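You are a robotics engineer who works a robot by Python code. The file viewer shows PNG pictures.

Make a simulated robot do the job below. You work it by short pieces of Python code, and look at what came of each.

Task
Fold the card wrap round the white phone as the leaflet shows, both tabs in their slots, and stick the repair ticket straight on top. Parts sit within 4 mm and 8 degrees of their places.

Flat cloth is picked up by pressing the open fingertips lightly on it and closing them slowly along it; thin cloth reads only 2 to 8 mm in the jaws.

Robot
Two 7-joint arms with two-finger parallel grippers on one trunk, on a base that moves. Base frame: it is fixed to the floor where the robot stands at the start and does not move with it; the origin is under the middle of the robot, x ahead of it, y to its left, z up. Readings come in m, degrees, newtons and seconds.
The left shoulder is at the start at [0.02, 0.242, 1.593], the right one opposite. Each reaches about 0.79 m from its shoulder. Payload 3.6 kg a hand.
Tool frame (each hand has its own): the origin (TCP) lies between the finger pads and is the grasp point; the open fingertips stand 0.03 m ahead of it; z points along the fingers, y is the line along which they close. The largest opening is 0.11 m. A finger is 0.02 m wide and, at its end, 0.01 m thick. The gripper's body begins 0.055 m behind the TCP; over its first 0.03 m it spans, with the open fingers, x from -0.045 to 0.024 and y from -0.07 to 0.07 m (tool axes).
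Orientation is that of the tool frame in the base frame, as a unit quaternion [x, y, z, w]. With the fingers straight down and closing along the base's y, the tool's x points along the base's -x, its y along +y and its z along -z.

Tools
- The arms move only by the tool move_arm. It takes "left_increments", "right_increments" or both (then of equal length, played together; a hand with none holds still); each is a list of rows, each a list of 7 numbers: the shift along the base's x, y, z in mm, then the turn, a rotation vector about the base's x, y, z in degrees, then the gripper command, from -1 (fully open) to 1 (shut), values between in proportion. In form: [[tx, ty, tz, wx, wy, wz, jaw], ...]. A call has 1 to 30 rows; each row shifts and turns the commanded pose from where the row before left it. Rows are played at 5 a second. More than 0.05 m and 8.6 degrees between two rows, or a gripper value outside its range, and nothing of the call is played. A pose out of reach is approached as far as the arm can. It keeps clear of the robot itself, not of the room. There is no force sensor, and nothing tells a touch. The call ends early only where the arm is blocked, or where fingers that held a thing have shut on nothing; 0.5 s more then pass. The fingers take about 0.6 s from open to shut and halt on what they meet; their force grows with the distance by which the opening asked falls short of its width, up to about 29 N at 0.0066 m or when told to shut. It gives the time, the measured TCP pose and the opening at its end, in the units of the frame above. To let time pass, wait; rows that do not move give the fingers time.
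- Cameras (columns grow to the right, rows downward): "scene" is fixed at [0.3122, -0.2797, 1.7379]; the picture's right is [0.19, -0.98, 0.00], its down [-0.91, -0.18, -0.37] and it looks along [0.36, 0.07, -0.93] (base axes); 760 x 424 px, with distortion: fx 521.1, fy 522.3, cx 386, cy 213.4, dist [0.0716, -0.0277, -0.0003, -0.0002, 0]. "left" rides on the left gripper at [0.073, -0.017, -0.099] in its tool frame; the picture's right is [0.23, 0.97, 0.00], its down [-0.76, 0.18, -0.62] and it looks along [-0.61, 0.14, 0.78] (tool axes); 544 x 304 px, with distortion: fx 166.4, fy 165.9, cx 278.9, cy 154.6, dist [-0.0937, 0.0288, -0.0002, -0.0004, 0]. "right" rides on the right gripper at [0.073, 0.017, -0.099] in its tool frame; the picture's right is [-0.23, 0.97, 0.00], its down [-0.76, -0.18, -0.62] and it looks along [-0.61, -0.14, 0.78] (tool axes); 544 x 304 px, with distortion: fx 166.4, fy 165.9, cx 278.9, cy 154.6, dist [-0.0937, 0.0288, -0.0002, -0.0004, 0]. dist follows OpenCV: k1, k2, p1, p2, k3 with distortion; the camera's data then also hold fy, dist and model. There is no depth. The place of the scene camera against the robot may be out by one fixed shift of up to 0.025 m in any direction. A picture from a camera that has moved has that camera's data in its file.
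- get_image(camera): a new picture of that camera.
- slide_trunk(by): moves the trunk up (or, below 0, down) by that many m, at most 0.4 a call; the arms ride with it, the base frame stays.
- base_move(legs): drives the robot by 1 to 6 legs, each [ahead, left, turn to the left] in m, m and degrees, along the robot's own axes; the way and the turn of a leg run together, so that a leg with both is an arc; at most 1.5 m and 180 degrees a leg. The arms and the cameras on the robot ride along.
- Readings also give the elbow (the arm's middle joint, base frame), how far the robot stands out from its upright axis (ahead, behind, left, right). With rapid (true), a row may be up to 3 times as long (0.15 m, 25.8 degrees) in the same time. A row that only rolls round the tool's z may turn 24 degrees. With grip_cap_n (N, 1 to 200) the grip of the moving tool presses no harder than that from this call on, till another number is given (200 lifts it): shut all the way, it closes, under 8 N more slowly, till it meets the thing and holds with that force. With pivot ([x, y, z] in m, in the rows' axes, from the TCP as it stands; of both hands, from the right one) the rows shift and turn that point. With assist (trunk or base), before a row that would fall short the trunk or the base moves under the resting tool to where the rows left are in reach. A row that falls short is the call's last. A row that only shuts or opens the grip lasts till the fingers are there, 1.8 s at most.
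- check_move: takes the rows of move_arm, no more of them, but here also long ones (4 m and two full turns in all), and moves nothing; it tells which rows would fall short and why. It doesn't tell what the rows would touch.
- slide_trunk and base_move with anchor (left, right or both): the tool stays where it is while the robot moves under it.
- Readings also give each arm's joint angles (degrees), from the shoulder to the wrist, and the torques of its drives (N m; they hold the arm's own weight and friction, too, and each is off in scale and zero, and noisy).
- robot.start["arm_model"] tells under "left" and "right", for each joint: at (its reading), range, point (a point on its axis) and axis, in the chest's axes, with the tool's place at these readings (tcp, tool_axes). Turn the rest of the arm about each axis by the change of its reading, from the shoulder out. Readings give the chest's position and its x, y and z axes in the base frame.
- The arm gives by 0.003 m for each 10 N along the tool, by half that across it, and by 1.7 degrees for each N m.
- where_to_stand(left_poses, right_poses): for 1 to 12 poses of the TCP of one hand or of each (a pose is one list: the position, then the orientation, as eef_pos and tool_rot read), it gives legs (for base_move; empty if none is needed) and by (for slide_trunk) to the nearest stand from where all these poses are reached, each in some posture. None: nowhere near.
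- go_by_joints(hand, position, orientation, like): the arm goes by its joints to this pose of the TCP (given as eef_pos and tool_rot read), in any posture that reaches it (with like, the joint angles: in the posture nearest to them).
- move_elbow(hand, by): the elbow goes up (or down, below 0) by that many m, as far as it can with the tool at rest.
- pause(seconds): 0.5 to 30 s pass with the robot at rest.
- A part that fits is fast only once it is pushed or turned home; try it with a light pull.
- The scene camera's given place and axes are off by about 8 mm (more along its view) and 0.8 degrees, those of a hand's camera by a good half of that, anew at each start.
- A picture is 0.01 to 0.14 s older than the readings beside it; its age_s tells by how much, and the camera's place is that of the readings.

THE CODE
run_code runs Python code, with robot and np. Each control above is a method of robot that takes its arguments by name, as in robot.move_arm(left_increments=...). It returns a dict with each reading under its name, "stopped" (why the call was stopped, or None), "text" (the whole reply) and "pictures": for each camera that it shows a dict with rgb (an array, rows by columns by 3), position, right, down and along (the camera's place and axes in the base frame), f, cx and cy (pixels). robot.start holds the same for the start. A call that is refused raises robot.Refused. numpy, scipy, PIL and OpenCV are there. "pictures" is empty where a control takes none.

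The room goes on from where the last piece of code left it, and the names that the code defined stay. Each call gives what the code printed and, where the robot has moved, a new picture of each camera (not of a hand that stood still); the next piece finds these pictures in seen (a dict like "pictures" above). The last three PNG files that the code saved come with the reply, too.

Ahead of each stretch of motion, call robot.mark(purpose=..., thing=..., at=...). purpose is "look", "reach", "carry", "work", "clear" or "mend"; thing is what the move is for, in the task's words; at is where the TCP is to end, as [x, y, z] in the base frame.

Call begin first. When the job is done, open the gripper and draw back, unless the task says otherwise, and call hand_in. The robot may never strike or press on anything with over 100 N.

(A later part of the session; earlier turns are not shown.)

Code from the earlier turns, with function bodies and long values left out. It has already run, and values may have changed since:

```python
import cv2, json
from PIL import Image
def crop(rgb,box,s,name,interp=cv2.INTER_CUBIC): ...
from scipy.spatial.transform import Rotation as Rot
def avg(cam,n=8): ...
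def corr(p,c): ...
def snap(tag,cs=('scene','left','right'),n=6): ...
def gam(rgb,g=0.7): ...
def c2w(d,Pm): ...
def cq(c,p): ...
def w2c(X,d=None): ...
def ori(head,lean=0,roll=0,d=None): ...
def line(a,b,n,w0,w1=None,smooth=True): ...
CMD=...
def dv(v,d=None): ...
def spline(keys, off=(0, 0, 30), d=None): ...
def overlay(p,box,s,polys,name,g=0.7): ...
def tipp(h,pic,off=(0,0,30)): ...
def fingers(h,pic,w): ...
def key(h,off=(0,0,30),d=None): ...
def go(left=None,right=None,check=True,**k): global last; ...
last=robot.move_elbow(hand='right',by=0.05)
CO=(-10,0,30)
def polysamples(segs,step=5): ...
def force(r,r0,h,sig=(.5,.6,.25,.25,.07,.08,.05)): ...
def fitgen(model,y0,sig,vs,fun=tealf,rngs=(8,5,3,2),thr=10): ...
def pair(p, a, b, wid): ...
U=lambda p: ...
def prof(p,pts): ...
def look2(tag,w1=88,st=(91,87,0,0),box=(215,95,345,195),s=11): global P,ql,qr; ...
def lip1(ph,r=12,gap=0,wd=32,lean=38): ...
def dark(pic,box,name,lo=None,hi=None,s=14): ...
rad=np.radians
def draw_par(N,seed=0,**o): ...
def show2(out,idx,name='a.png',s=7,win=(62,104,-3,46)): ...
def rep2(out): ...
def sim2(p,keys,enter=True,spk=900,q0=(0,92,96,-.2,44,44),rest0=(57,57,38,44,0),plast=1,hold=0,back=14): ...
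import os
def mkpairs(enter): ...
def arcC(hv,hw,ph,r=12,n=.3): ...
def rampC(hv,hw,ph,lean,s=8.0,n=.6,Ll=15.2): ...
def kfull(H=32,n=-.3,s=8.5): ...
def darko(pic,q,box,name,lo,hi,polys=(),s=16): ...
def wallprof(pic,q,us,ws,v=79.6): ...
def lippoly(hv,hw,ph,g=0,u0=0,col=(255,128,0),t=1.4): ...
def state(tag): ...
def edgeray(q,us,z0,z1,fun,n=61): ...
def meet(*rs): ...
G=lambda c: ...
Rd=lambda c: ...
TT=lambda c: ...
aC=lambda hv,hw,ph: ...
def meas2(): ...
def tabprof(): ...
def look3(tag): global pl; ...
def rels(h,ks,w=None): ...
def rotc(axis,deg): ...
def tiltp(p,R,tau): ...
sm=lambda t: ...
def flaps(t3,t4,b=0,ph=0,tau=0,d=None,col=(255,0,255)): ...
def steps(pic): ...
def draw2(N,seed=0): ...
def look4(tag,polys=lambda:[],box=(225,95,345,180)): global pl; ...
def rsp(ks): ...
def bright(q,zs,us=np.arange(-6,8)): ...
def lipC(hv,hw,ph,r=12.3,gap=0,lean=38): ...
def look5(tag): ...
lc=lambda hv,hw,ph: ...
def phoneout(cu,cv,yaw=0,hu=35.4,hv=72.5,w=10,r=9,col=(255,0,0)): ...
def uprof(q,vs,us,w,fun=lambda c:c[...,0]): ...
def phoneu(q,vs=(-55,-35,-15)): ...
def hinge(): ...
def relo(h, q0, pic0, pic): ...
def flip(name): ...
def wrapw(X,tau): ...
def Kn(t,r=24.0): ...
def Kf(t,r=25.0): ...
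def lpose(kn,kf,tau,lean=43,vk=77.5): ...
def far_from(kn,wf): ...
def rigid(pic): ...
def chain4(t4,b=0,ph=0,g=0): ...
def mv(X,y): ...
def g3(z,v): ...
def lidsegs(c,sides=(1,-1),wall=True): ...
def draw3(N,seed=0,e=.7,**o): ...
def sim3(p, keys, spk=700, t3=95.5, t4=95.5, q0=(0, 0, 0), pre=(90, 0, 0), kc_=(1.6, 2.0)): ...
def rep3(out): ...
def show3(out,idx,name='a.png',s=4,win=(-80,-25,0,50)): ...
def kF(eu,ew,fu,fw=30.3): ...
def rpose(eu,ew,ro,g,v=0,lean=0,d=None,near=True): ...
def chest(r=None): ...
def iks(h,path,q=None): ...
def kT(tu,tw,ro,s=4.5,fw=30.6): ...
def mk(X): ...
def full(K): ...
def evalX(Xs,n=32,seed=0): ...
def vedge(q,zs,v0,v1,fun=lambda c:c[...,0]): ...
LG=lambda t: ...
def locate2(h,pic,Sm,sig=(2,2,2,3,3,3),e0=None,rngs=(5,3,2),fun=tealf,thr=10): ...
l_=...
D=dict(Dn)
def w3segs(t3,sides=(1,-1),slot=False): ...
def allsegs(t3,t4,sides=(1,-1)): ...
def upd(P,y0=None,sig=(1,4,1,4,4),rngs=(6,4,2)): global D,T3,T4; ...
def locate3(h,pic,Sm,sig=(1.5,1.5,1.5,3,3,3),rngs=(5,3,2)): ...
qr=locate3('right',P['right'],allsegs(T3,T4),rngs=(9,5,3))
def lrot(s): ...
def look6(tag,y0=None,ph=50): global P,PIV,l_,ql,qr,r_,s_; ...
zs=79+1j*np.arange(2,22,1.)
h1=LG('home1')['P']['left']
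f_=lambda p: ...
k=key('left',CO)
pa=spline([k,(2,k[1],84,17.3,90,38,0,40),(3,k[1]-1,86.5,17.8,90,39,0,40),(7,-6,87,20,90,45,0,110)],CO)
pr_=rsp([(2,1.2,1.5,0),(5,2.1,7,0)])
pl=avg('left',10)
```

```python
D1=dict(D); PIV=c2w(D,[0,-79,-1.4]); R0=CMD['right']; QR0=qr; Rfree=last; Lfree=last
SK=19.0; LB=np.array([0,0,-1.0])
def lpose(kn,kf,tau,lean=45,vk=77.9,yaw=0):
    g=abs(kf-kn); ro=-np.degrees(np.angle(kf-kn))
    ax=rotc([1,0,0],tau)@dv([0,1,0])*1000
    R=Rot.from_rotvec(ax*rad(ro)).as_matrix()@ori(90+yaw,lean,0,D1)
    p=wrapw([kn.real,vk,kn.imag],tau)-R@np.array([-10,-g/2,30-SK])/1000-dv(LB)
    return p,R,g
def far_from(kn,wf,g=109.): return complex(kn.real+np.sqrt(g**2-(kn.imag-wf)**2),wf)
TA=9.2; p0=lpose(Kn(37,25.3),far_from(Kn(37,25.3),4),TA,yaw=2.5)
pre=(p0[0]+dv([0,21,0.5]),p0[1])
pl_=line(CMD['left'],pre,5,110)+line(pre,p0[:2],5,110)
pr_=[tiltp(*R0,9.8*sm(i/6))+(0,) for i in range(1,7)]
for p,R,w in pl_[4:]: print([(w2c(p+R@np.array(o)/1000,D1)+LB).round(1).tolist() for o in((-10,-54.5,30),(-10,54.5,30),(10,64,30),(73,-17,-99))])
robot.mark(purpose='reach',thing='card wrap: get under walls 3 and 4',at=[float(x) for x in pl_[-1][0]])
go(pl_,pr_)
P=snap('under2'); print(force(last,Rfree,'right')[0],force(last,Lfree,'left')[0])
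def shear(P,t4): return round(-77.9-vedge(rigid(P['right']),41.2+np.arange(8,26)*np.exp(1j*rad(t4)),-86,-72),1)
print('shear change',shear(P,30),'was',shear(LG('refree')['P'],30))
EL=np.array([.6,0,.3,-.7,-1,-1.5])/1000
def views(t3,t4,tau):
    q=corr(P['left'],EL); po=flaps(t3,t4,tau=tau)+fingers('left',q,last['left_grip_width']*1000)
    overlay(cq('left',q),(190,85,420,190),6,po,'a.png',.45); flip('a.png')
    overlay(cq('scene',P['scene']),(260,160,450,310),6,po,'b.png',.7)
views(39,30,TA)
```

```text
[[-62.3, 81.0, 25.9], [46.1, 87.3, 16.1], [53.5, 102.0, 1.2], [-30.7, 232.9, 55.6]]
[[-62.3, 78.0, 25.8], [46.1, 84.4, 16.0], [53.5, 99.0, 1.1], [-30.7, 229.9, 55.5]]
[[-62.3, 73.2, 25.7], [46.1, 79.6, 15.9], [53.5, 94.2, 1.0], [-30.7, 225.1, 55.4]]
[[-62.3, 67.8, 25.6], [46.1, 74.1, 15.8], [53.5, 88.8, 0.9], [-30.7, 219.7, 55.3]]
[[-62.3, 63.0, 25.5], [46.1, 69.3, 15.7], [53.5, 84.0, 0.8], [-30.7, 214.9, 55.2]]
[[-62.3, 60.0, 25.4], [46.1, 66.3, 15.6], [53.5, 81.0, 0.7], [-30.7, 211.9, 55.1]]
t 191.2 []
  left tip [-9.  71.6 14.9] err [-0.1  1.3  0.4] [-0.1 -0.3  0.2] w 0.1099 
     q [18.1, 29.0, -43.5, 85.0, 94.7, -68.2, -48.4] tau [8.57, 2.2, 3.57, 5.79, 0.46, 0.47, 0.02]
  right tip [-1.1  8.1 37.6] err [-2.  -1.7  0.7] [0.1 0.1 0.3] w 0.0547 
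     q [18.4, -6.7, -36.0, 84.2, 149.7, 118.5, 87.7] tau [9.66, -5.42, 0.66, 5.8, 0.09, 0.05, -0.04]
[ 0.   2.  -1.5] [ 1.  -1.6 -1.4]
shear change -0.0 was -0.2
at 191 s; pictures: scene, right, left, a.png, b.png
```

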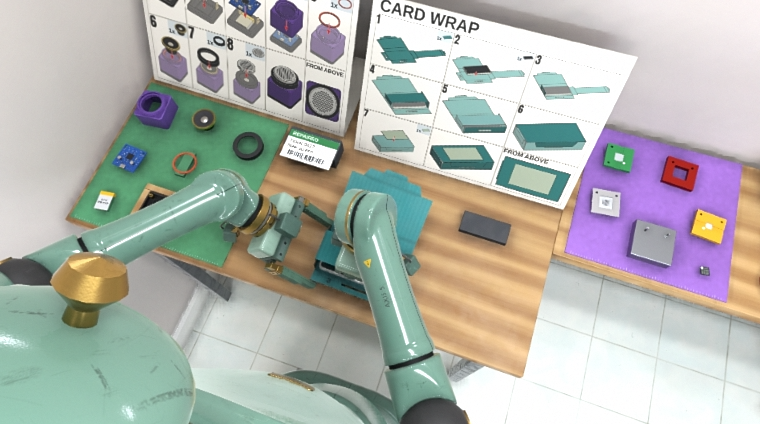

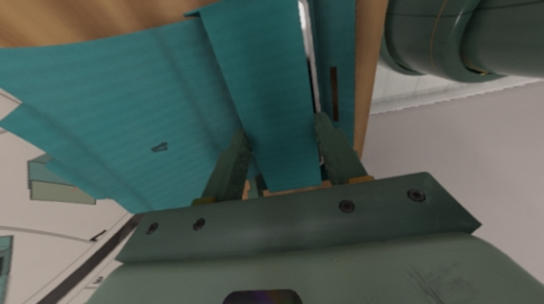

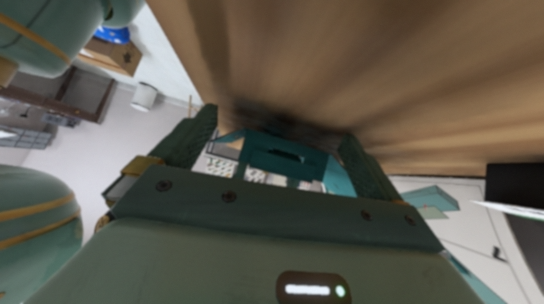

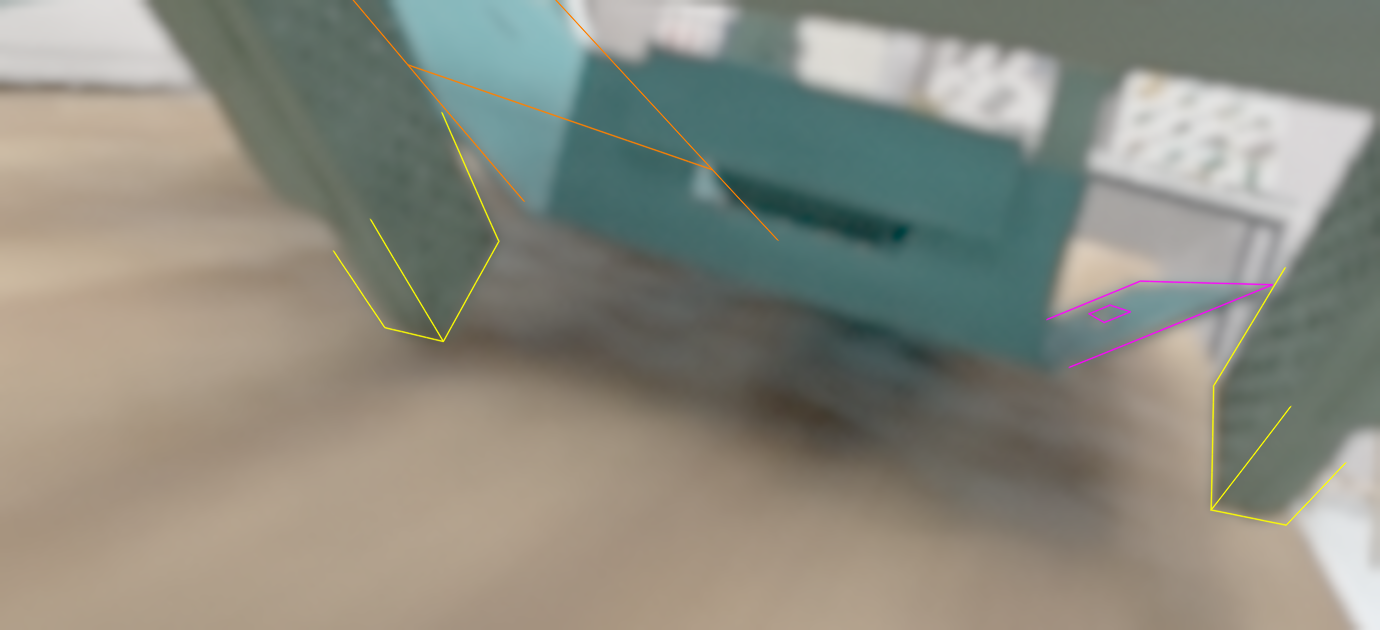

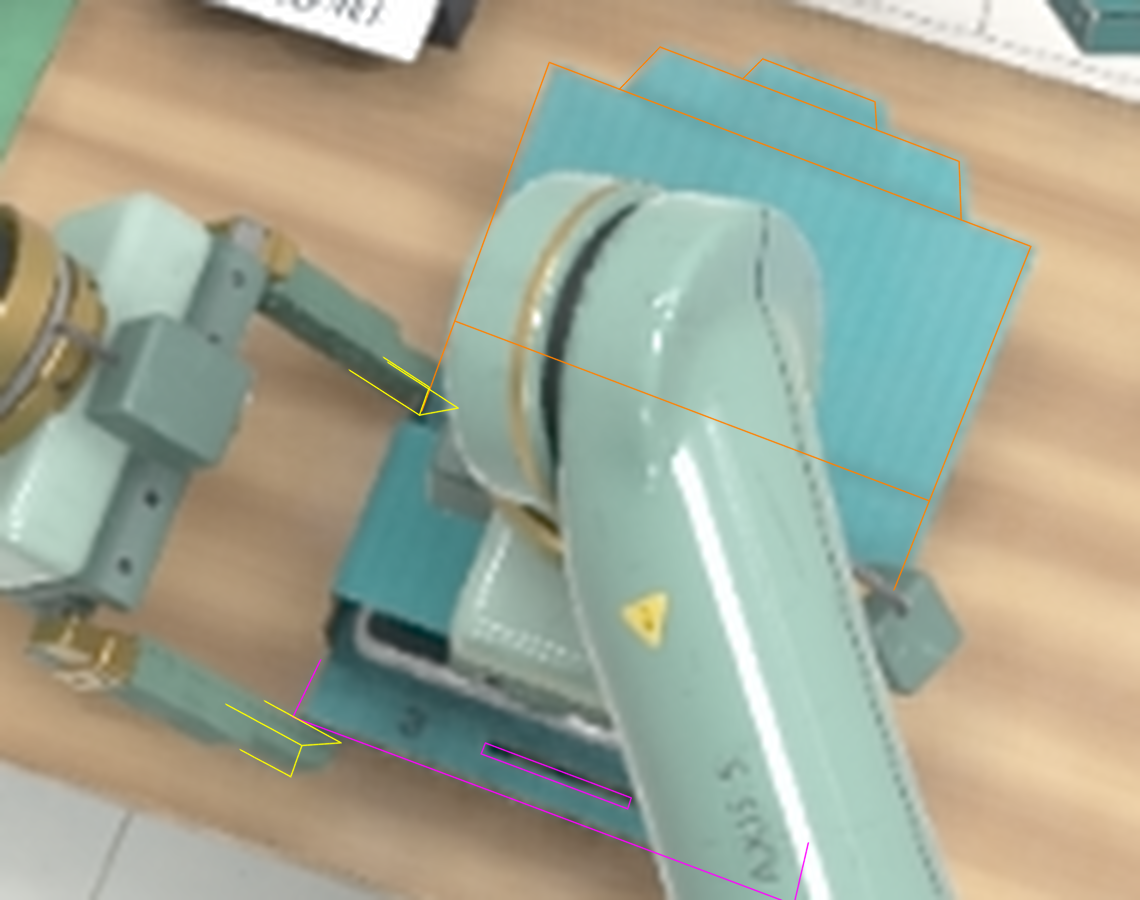

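```python
pl_=[]; pr_=[]; N=8
for i in range(1,N+1):
    s=sm(i/N); kn=Kn(37+55*s,24.3+1.8*s); tau=TA-2.0*s**2
    u_=far_from(kn,8,109.6).real; wf=max(3.5,(u_-41.2)*np.tan(rad(30))-4)
    pl_.append(lpose(kn,far_from(kn,wf,109.6),tau,vk=77.9-2*min(1,i/2),yaw=2.5*(1-s**2))[:2]+(110,)); pr_.append(tiltp(*R0,9.8-2.3*s**2)+(0,))
for p,R,w in pl_: print([(w2c(p+R@np.array(o)/1000,D1)+LB).round(1).tolist() for o in((-10,-54.5,30),(-10,54.5,30),(10,64,30))])
assert min(w2c(p+R@np.array((10,64,30))/1000,D1)[2] for p,R,w in pl_)>0.8
robot.mark(purpose='work',thing='card wrap: fold wall 3 up',at=[float(x) for x in pl_[-1][0]])
go(pl_,pr_)
P=snap('w3 up2'); print(force(last,Rfree,'right')[0],force(last,Lfree,'left')[0]); print('shear change',shear(P,30)); views(90,30,7.2)
```

```text
[[-60.3, 58.9, 26.1], [47.9, 65.4, 14.9], [55.0, 80.1, -0.0]]
[[-58.8, 57.6, 27.9], [49.1, 64.3, 14.6], [56.0, 79.0, -0.5]]
[[-56.6, 57.3, 29.9], [51.0, 64.0, 14.3], [57.5, 78.7, -1.0]]
[[-53.7, 57.2, 31.5], [53.8, 63.3, 14.6], [60.2, 78.0, -0.7]]
[[-50.3, 57.2, 32.3], [57.2, 62.4, 15.5], [63.8, 76.9, 0.2]]
[[-47.0, 57.4, 32.3], [60.8, 61.3, 16.2], [67.6, 75.8, 0.9]]
[[-44.1, 57.7, 31.8], [63.8, 60.3, 16.8], [70.9, 74.7, 1.5]]
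[[-42.2, 57.9, 31.2], [65.8, 59.7, 17.0], [73.2, 74.0, 1.8]]
Traceback (most recent call last):
  File "code165", line 7, in <module>
    assert min(w2c(p+R@np.array((10,64,30))/1000,D1)[2] for p,R,w in pl_)>0.8
           ^^^^^^^^^^^^^^^^^^^^^^^^^^^^^^^^^^^^^^^^^^^^^^^^^^^^^^^^^^^^^^^^^^
AssertionError
at 191 s; pictures: none, as the robot has not moved
```

```python
pl_=[]; pr_=[]; N=8
for i in range(1,N+1):
    s=sm(i/N); kn=Kn(37+55*s,24.3+1.8*s); tau=TA-2.0*s**3
    u_=far_from(kn,8,109.6).real; wf=(u_-41.2)*np.tan(rad(30))-3.5+3.6*(1-s**2)
    pl_.append(lpose(kn,far_from(kn,wf,109.6),tau,vk=77.9-2*min(1,i/2),yaw=2.5*(1-s**2))[:2]+(110,)); pr_.append(tiltp(*R0,9.8-2.3*s**3)+(0,))
print([(w2c(p+R@np.array((10,64,30))/1000,D1)[2]-1).round(1) for p,R,w in pl_],wf)
assert min(w2c(p+R@np.array((10,64,30))/1000,D1)[2] for p,R,w in pl_)>0.9
robot.mark(purpose='work',thing='card wrap: fold wall 3 up',at=[float(x) for x in pl_[-1][0]])
go(pl_,pr_)
P=snap('w3 up2'); print(force(last,Rfree,'right')[0],force(last,Lfree,'left')[0]); print('shear change',shear(P,30)); views(90,30,7.2)
```

```text
[np.float64(1.3), np.float64(1.8), np.float64(2.6), np.float64(3.3), np.float64(3.6), np.float64(3.4), np.float64(2.9), np.float64(2.3)] 11.522603397837687
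t 193.2 []
  left tip [11.2 65.9 18.8] err [0.2 0.2 0.4] [-0.1  0.1  0.4] w 0.1099 
     q [23.5, 26.1, -44.5, 77.9, 100.0, -73.6, -49.4] tau [11.09, 1.39, 3.86, 5.71, 0.57, 0.69, 0.13]
  right tip [ 2.2 10.1 34.9] err [ 1.1 -1.2  1.6] [ 0.  -0.1 -0.3] w 0.0547 
     q [20.1, -6.8, -38.3, 82.0, 149.3, 118.6, 90.2] tau [9.26, -6.34, 0.47, 6.24, 0.36, 0.27, -0.13]
[-1.2  2.5 -0.1] [ 2.2 -1.9 -0.7]
shear change 0.1
at 193 s; pictures: scene, right, left, a.png, b.png
```

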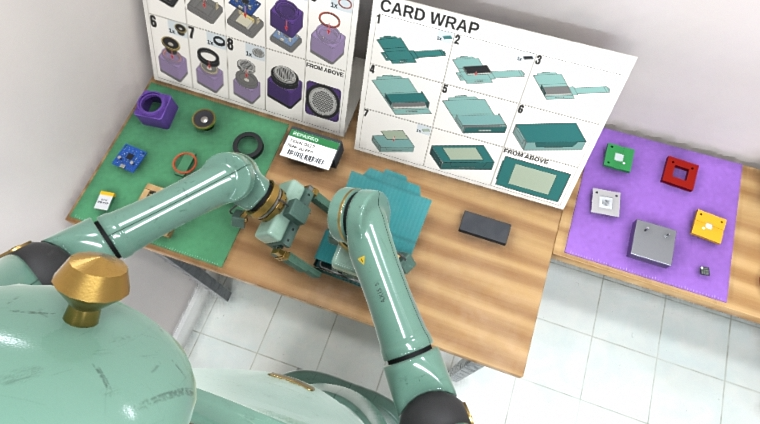

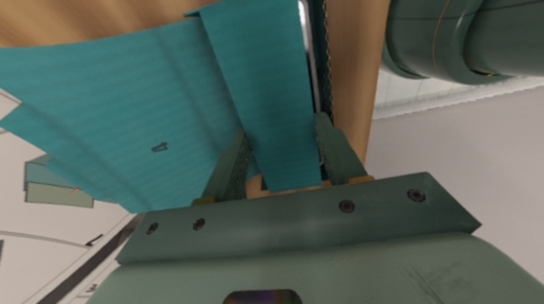

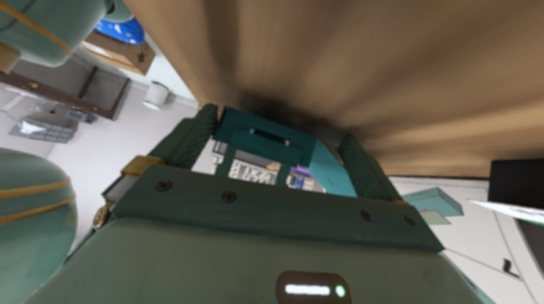

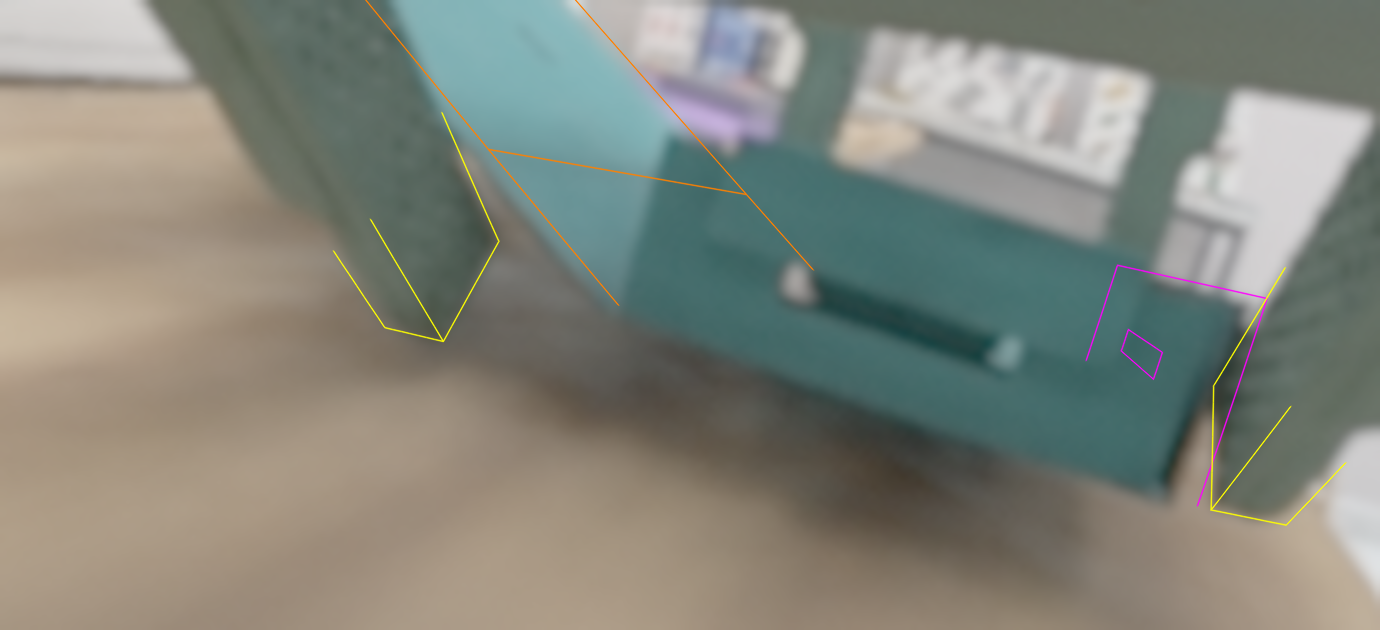

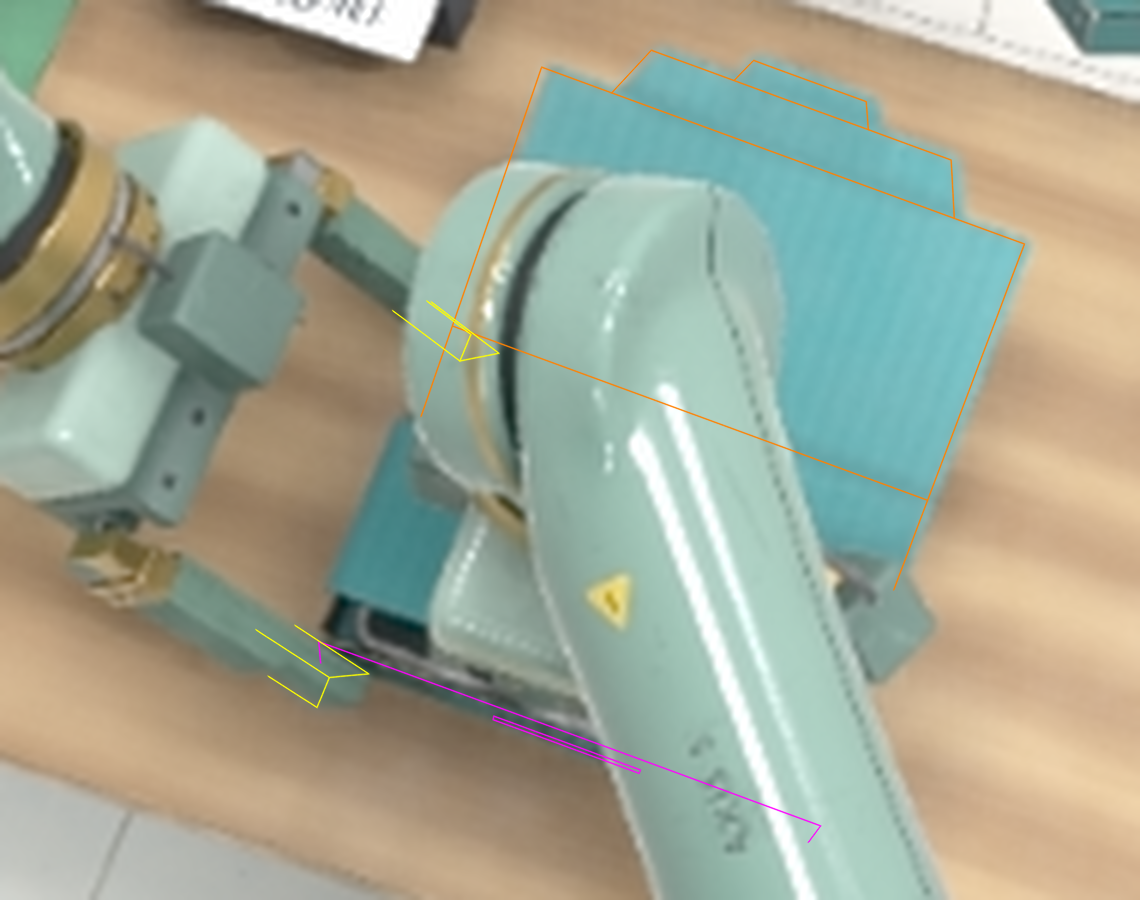

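```python
pl_=[]; pr_=[]; gs=[]; N=9; tB=TA-2.0
for i in range(1,N+1):
    s=sm(i/N); t4=28+(72.5-28)*s
    hs=((np.sin(rad(t4))-np.sin(rad(28)))/(np.sin(rad(72.5))-np.sin(rad(28))))**1.5
    p,R,g=lpose(Kn(92-1.5*s,26.1+.6*s),Kf(t4,27.4+.9*s)+2-1.5*s,tB+(0.35-tB)*hs,vk=75.9+.3*s)
    pl_.append((p,R)); gs.append(g); pr_.append(tiltp(*R0,7.5+(-0.4-7.5)*hs)+(0,))
gl=[110 if g>108 else g for g in [110]+gs[:-1]]; gl[-1]=gs[-1]
pl_=[a+(g,) for a,g in zip(pl_,gl)]
print(np.round(gl,1),[float((w2c(p+R@np.array((10,g/2+8,30))/1000,D1)[2]-1).round(1)) for p,R,g in pl_])
p,R,g=pl_[-1]; print([(w2c(p+R@np.array(o)/1000,D1)+LB).round(1).tolist() for o in((-10,-g/2,30),(-10,g/2,30))])
assert min(w2c(p+R@np.array((10,g/2+8,30))/1000,D1)[2] for p,R,g in pl_)>0.2
robot.mark(purpose='work',thing='card wrap: fold wall 4 with the lid up',at=[float(x) for x in pl_[-1][0]])
try: go(pl_,pr_)
except RuntimeError as e: print(e)
P=snap('w4 up2'); print(force(last,Rfree,'right')[0],force(last,Lfree,'left')[0])
y=fitgen(lambda y:mv(polysamples(lidsegs(chain4(y[3]),(-1,))),y),[0,-2,0,70],[1,3,1,10],[cq('scene',P['scene'])],rngs=(5,3,2))
print('shear change',shear(P,y[3]),'C',tipp('left',corr(P['left'],EL),CO).round(1)); views(90,y[3],0)
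```

```text
[110.  110.  107.5 105.7 103.5 101.   98.4  96.   92.5] [3.2, 3.7, 3.7, 3.1, 2.2, 1.2, 0.4, -0.2, -0.5]
[[-41.7, 62.6, 13.5], [50.9, 62.6, 13.6]]
t 195.5 []
  left tip [ 5.  69.5  8.1] err [ 0.3 -0.1  0.5] [-0.2 -0.2  0.2] w 0.0922 
     q [19.0, 27.0, -42.8, 80.9, 94.6, -67.3, -57.1] tau [8.89, 2.73, 3.51, 5.26, 0.23, 0.47, 0.01]
  right tip [ 0.6 14.7 21.6] err [-0.5 -0.6  1. ] [ 0.3 -0.1  0. ] w 0.0547 
     q [24.7, -8.3, -45.5, 73.8, 147.6, 119.2, 95.6] tau [8.73, -6.43, 0.77, 4.21, 0.25, 0.35, -0.07]
[-1.5  1.4 -4.8] [ 1.8 -1.4 -2.8]
[37] [-0.1 -0.9 -0.2 72.3] med 0.39
shear change 3.1 C [ 5.4 61.5 13. ]
at 195 s; pictures: scene, right, left, a.png, b.png
```

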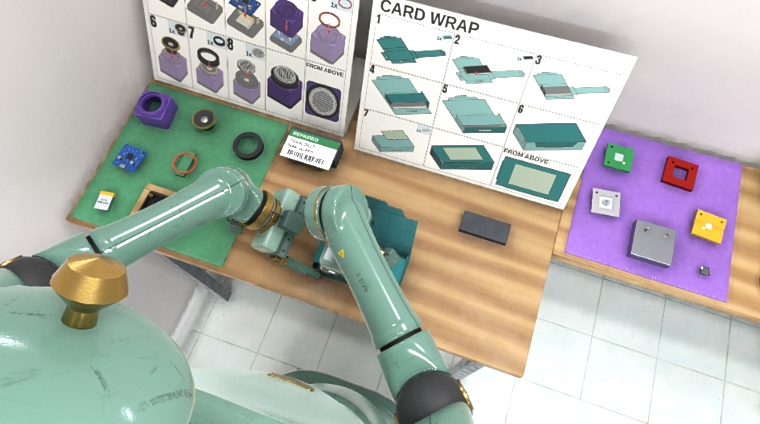

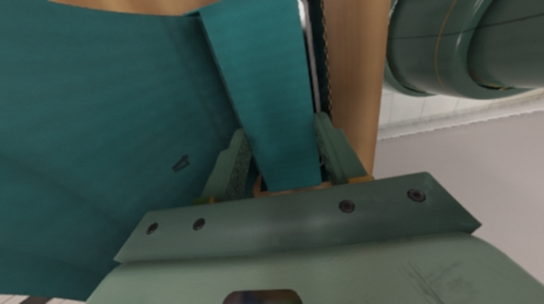

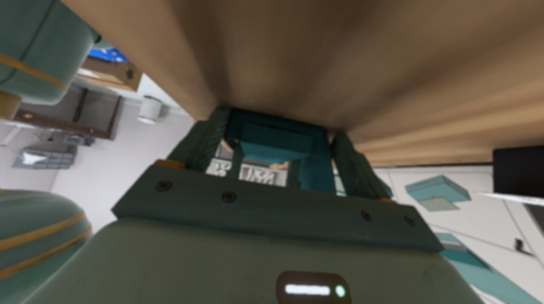

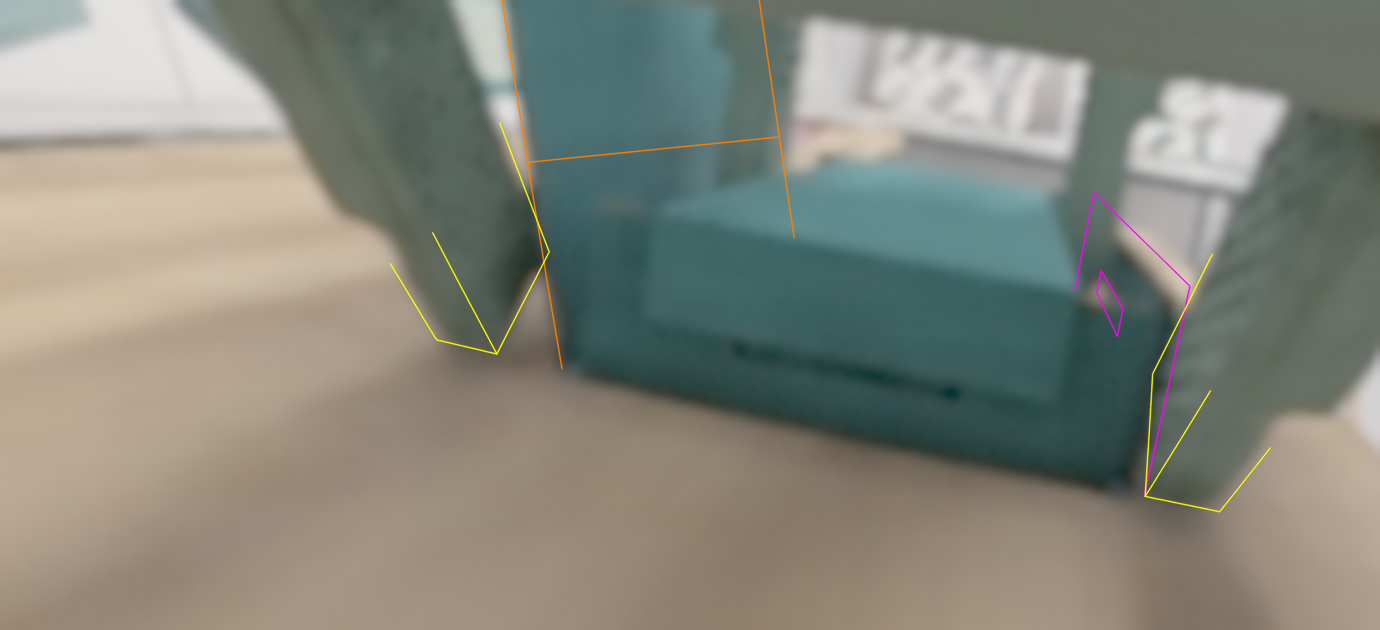

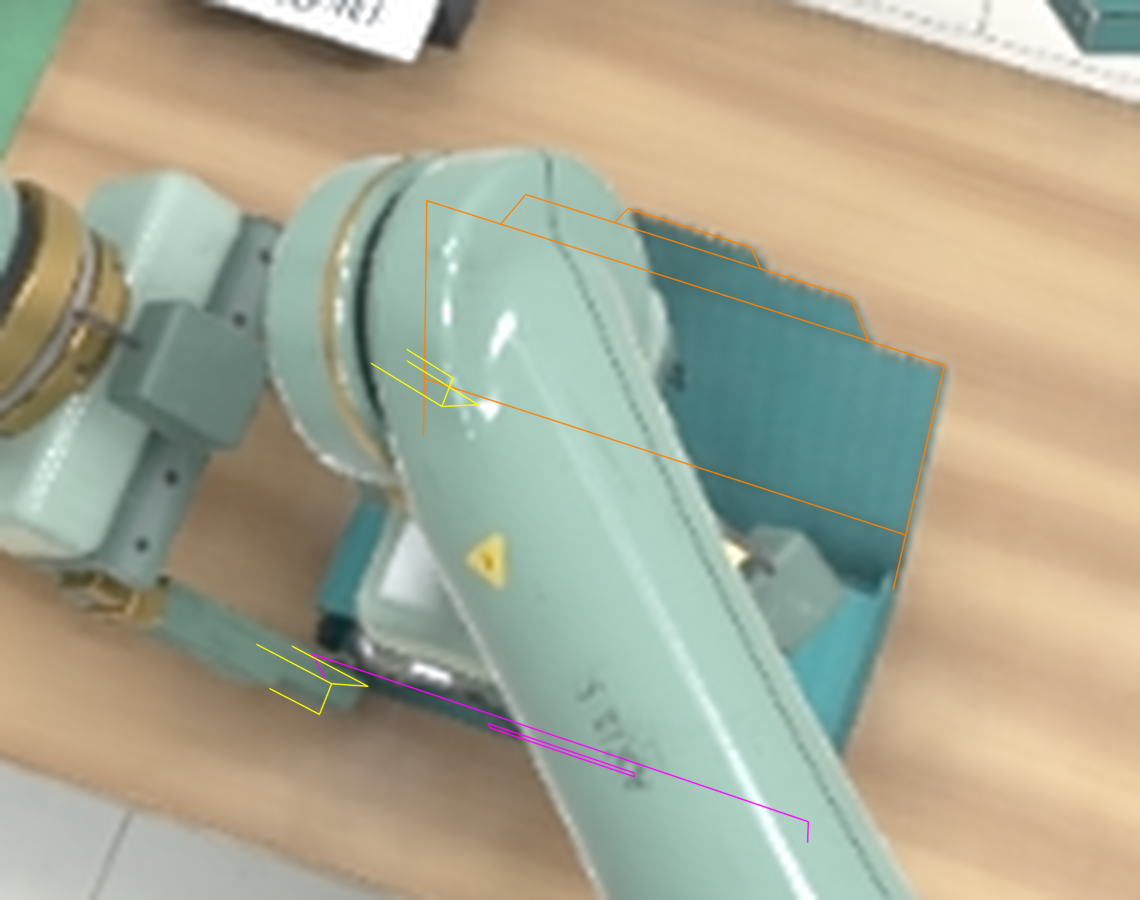

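```python
print('shear',-77.9-vedge(rigid(P['right']),41.2+np.arange(36,56)*np.exp(1j*rad(72.3)),-84,-73))
c_=c2w(D,[y[0],y[1]+.3,0])*1000; D=dict(D,x=c_[0],y=c_[1],yaw=D['yaw']+y[2]); PIV=c2w(D,[0,-79,-1.4])
k=key('right'); print(np.round(k,1))
pr_=spline([k,(1,k[1],k[2],k[3]+1.5,-90,k[5],0,0),(2,k[1],k[2],k[3]+2.5,-90,k[5],0,0),(4,k[1]-1,k[2],42,-90,-2,0,0),(7,-13,10,100,-90,-1,0,0),(10,-10,7,146,-90,0,0,0),(13,18,6,149,-90,0,0,0)])
pr_=[(p,R,w) for (p,R,_),w in zip(pr_,[60]*11+[66,72])]
k=key('left',CO); print(np.round(k,1))
pl_=spline([k,(5,*k[1:]),(9,k[1]-4.3,k[2]+1.2,k[3]+.4,*k[4:7],0),(11,k[1]-4.3,k[2]+1.2,k[3]+.4,*k[4:7],0)],CO)
pl_=[(p,R,w) for (p,R,_),w in zip(pl_,[92.5]*6+[89.3,86,83,80,77])]
robot.mark(purpose='reach',thing='card wrap: lid (flap 4)',at=[float(x) for x in pr_[-1][0]])
try: go(pl_,pr_)
except RuntimeError as e: print(e)
P=snap('over lid'); Rfree=last; print(force(last,Lfree,'left')[0],'C',tipp('left',corr(P['left'],EL),CO).round(1)); views(90,90,0)
ER=np.array([-1.4,-1,.6,1.5,-4.5,-1.5])/1000
overlay(cq('right',corr(P['right'],ER)),(130,0,400,210),4,flaps(90,90)+phoneout(-.7,-1,w=8.5),'c.png',.7)
```

```text
shear 3.259999999999991
[  0.    1.1  15.8  20.6 -90.   -2.8   0.    0. ]
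[ 0.   4.5 63.2 14.6 90.1 45.  -0.1 92.5]
t 198.6 []
  left tip [-0.3 71.9  8.4] err [-0.7  0.4  0.4] [-0.1 -0.1  0.4] w 0.0783 
     q [18.4, 27.7, -42.8, 82.1, 94.4, -67.2, -56.6] tau [8.91, 2.66, 3.48, 5.23, 0.24, 0.41, 0.07]
  right tip [ 16.9   5.3 149.5] err [-1.1 -0.6  0.5] [-0.2  0.   0.3] w 0.0721 
     q [37.4, -1.5, -49.8, 91.7, 144.3, 151.2, 83.6] tau [12.24, -3.95, 2.73, 5.04, -0.16, 0.08, -0.03]
[ 1.5 -1.2 -2.6] C [ 0.6 64.3 14.9]
at 199 s; pictures: scene, right, left, a.png, b.png, c.png
```

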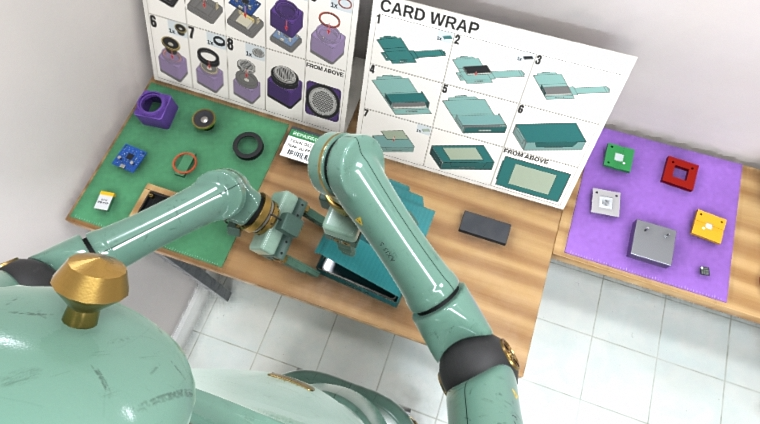

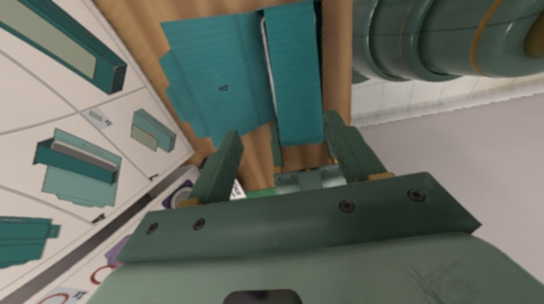

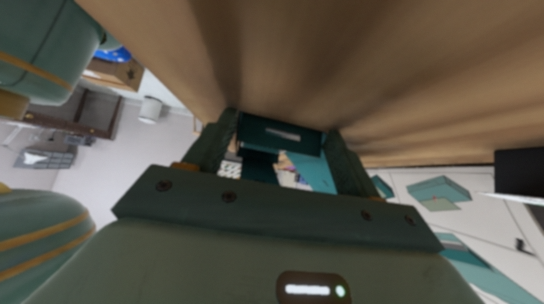

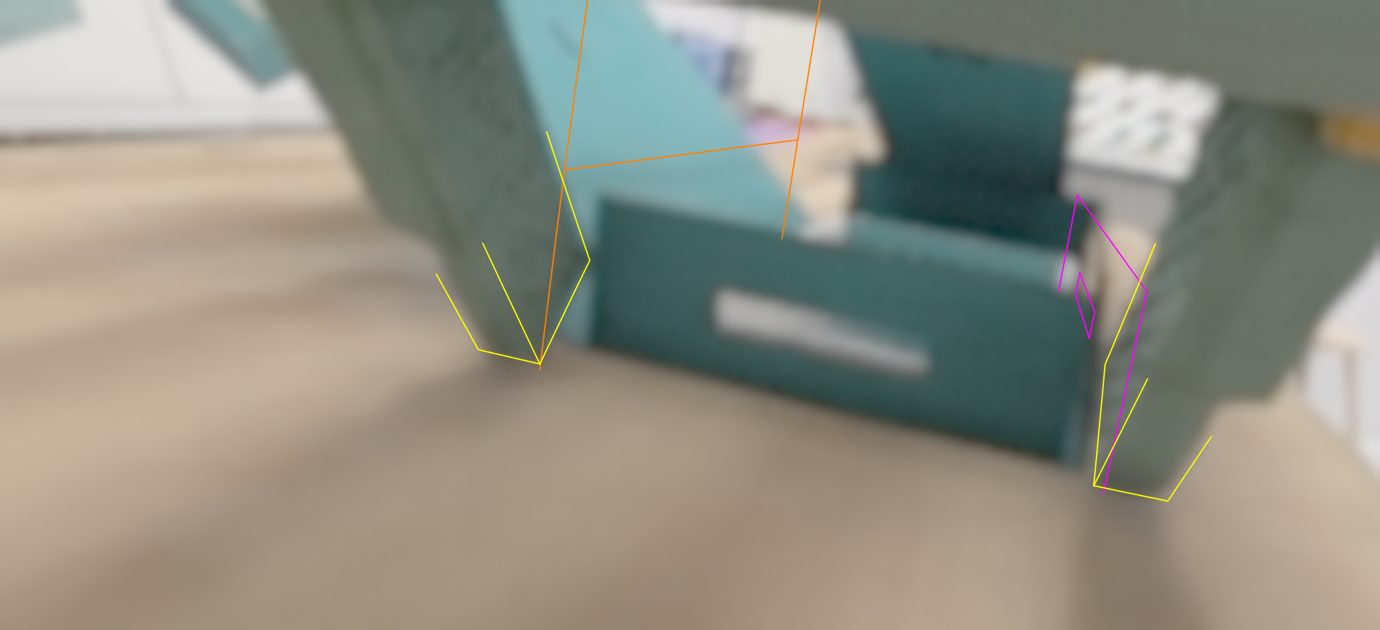

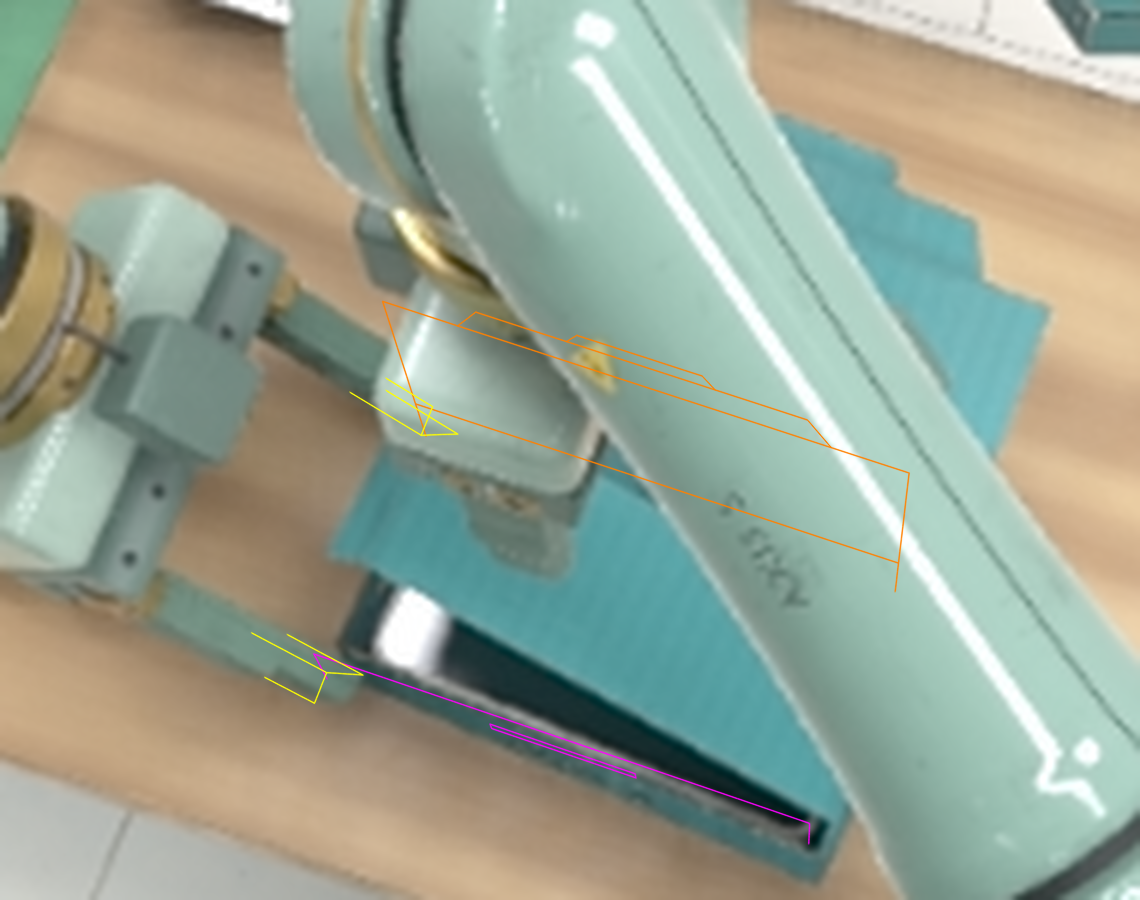

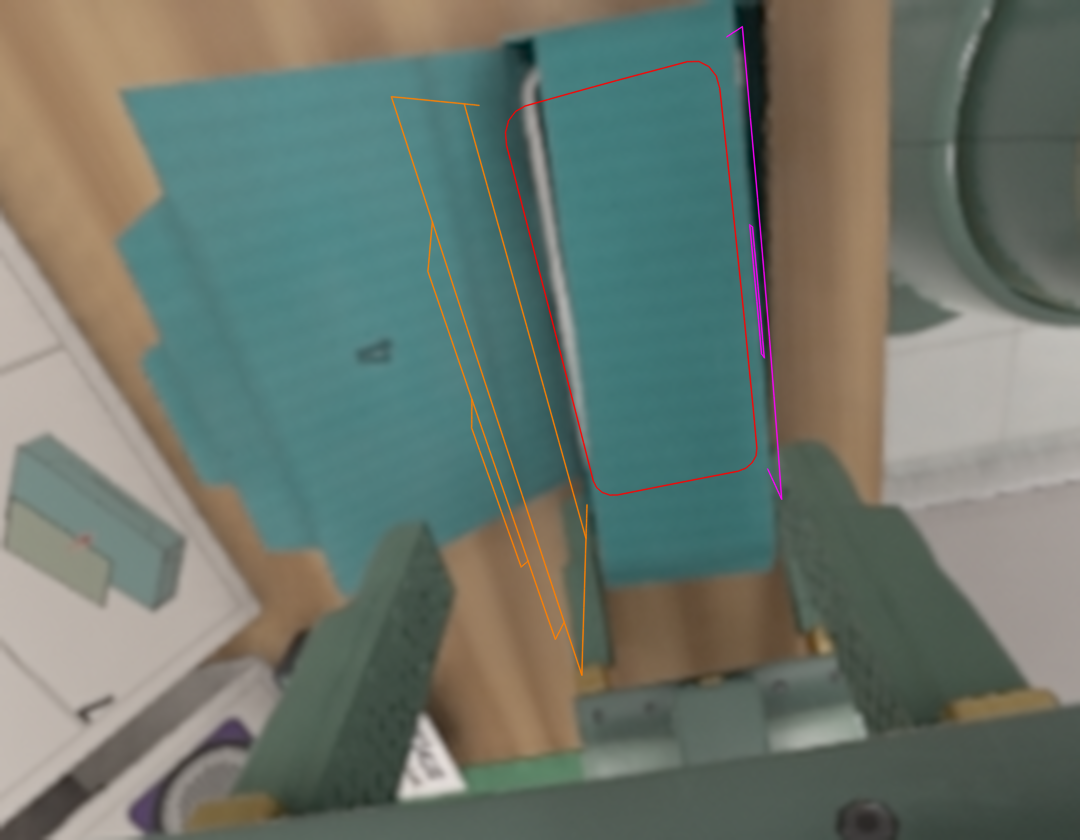

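```python
tags=['tab1 free','tilted','lip test','hold1','square2','square3','phone nudged','repinch','tilted2','w3 up','w4 up','refree','under2','w3 up2','w4 up2']
ims=[]
for t in tags:
    im=LG(t)['P']['left']['rgb'][::-1,::-1][118:200,218:328]; g=im[...,1:].mean(2); lo=np.percentile(g,3); hi=lo+32
    im=cv2.resize(np.clip((g-lo)/(hi-lo),0,1)**.7*255,None,fx=4.5,fy=4.5,interpolation=cv2.INTER_CUBIC); im=np.clip(im,0,255).astype(np.uint8); cv2.putText(im,t+' %.0f'%LG(t)['r']['t'],(5,355),0,.7,(128,),2); ims.append(im)
Image.fromarray(np.vstack([np.hstack(ims[i:i+3]) for i in (0,3,6)])).save('a.png')
Image.fromarray(np.vstack([np.hstack(ims[i:i+3]) for i in (9,12)])).save('b.png')
```

```text
at 199 s; pictures: a.png, b.png
```

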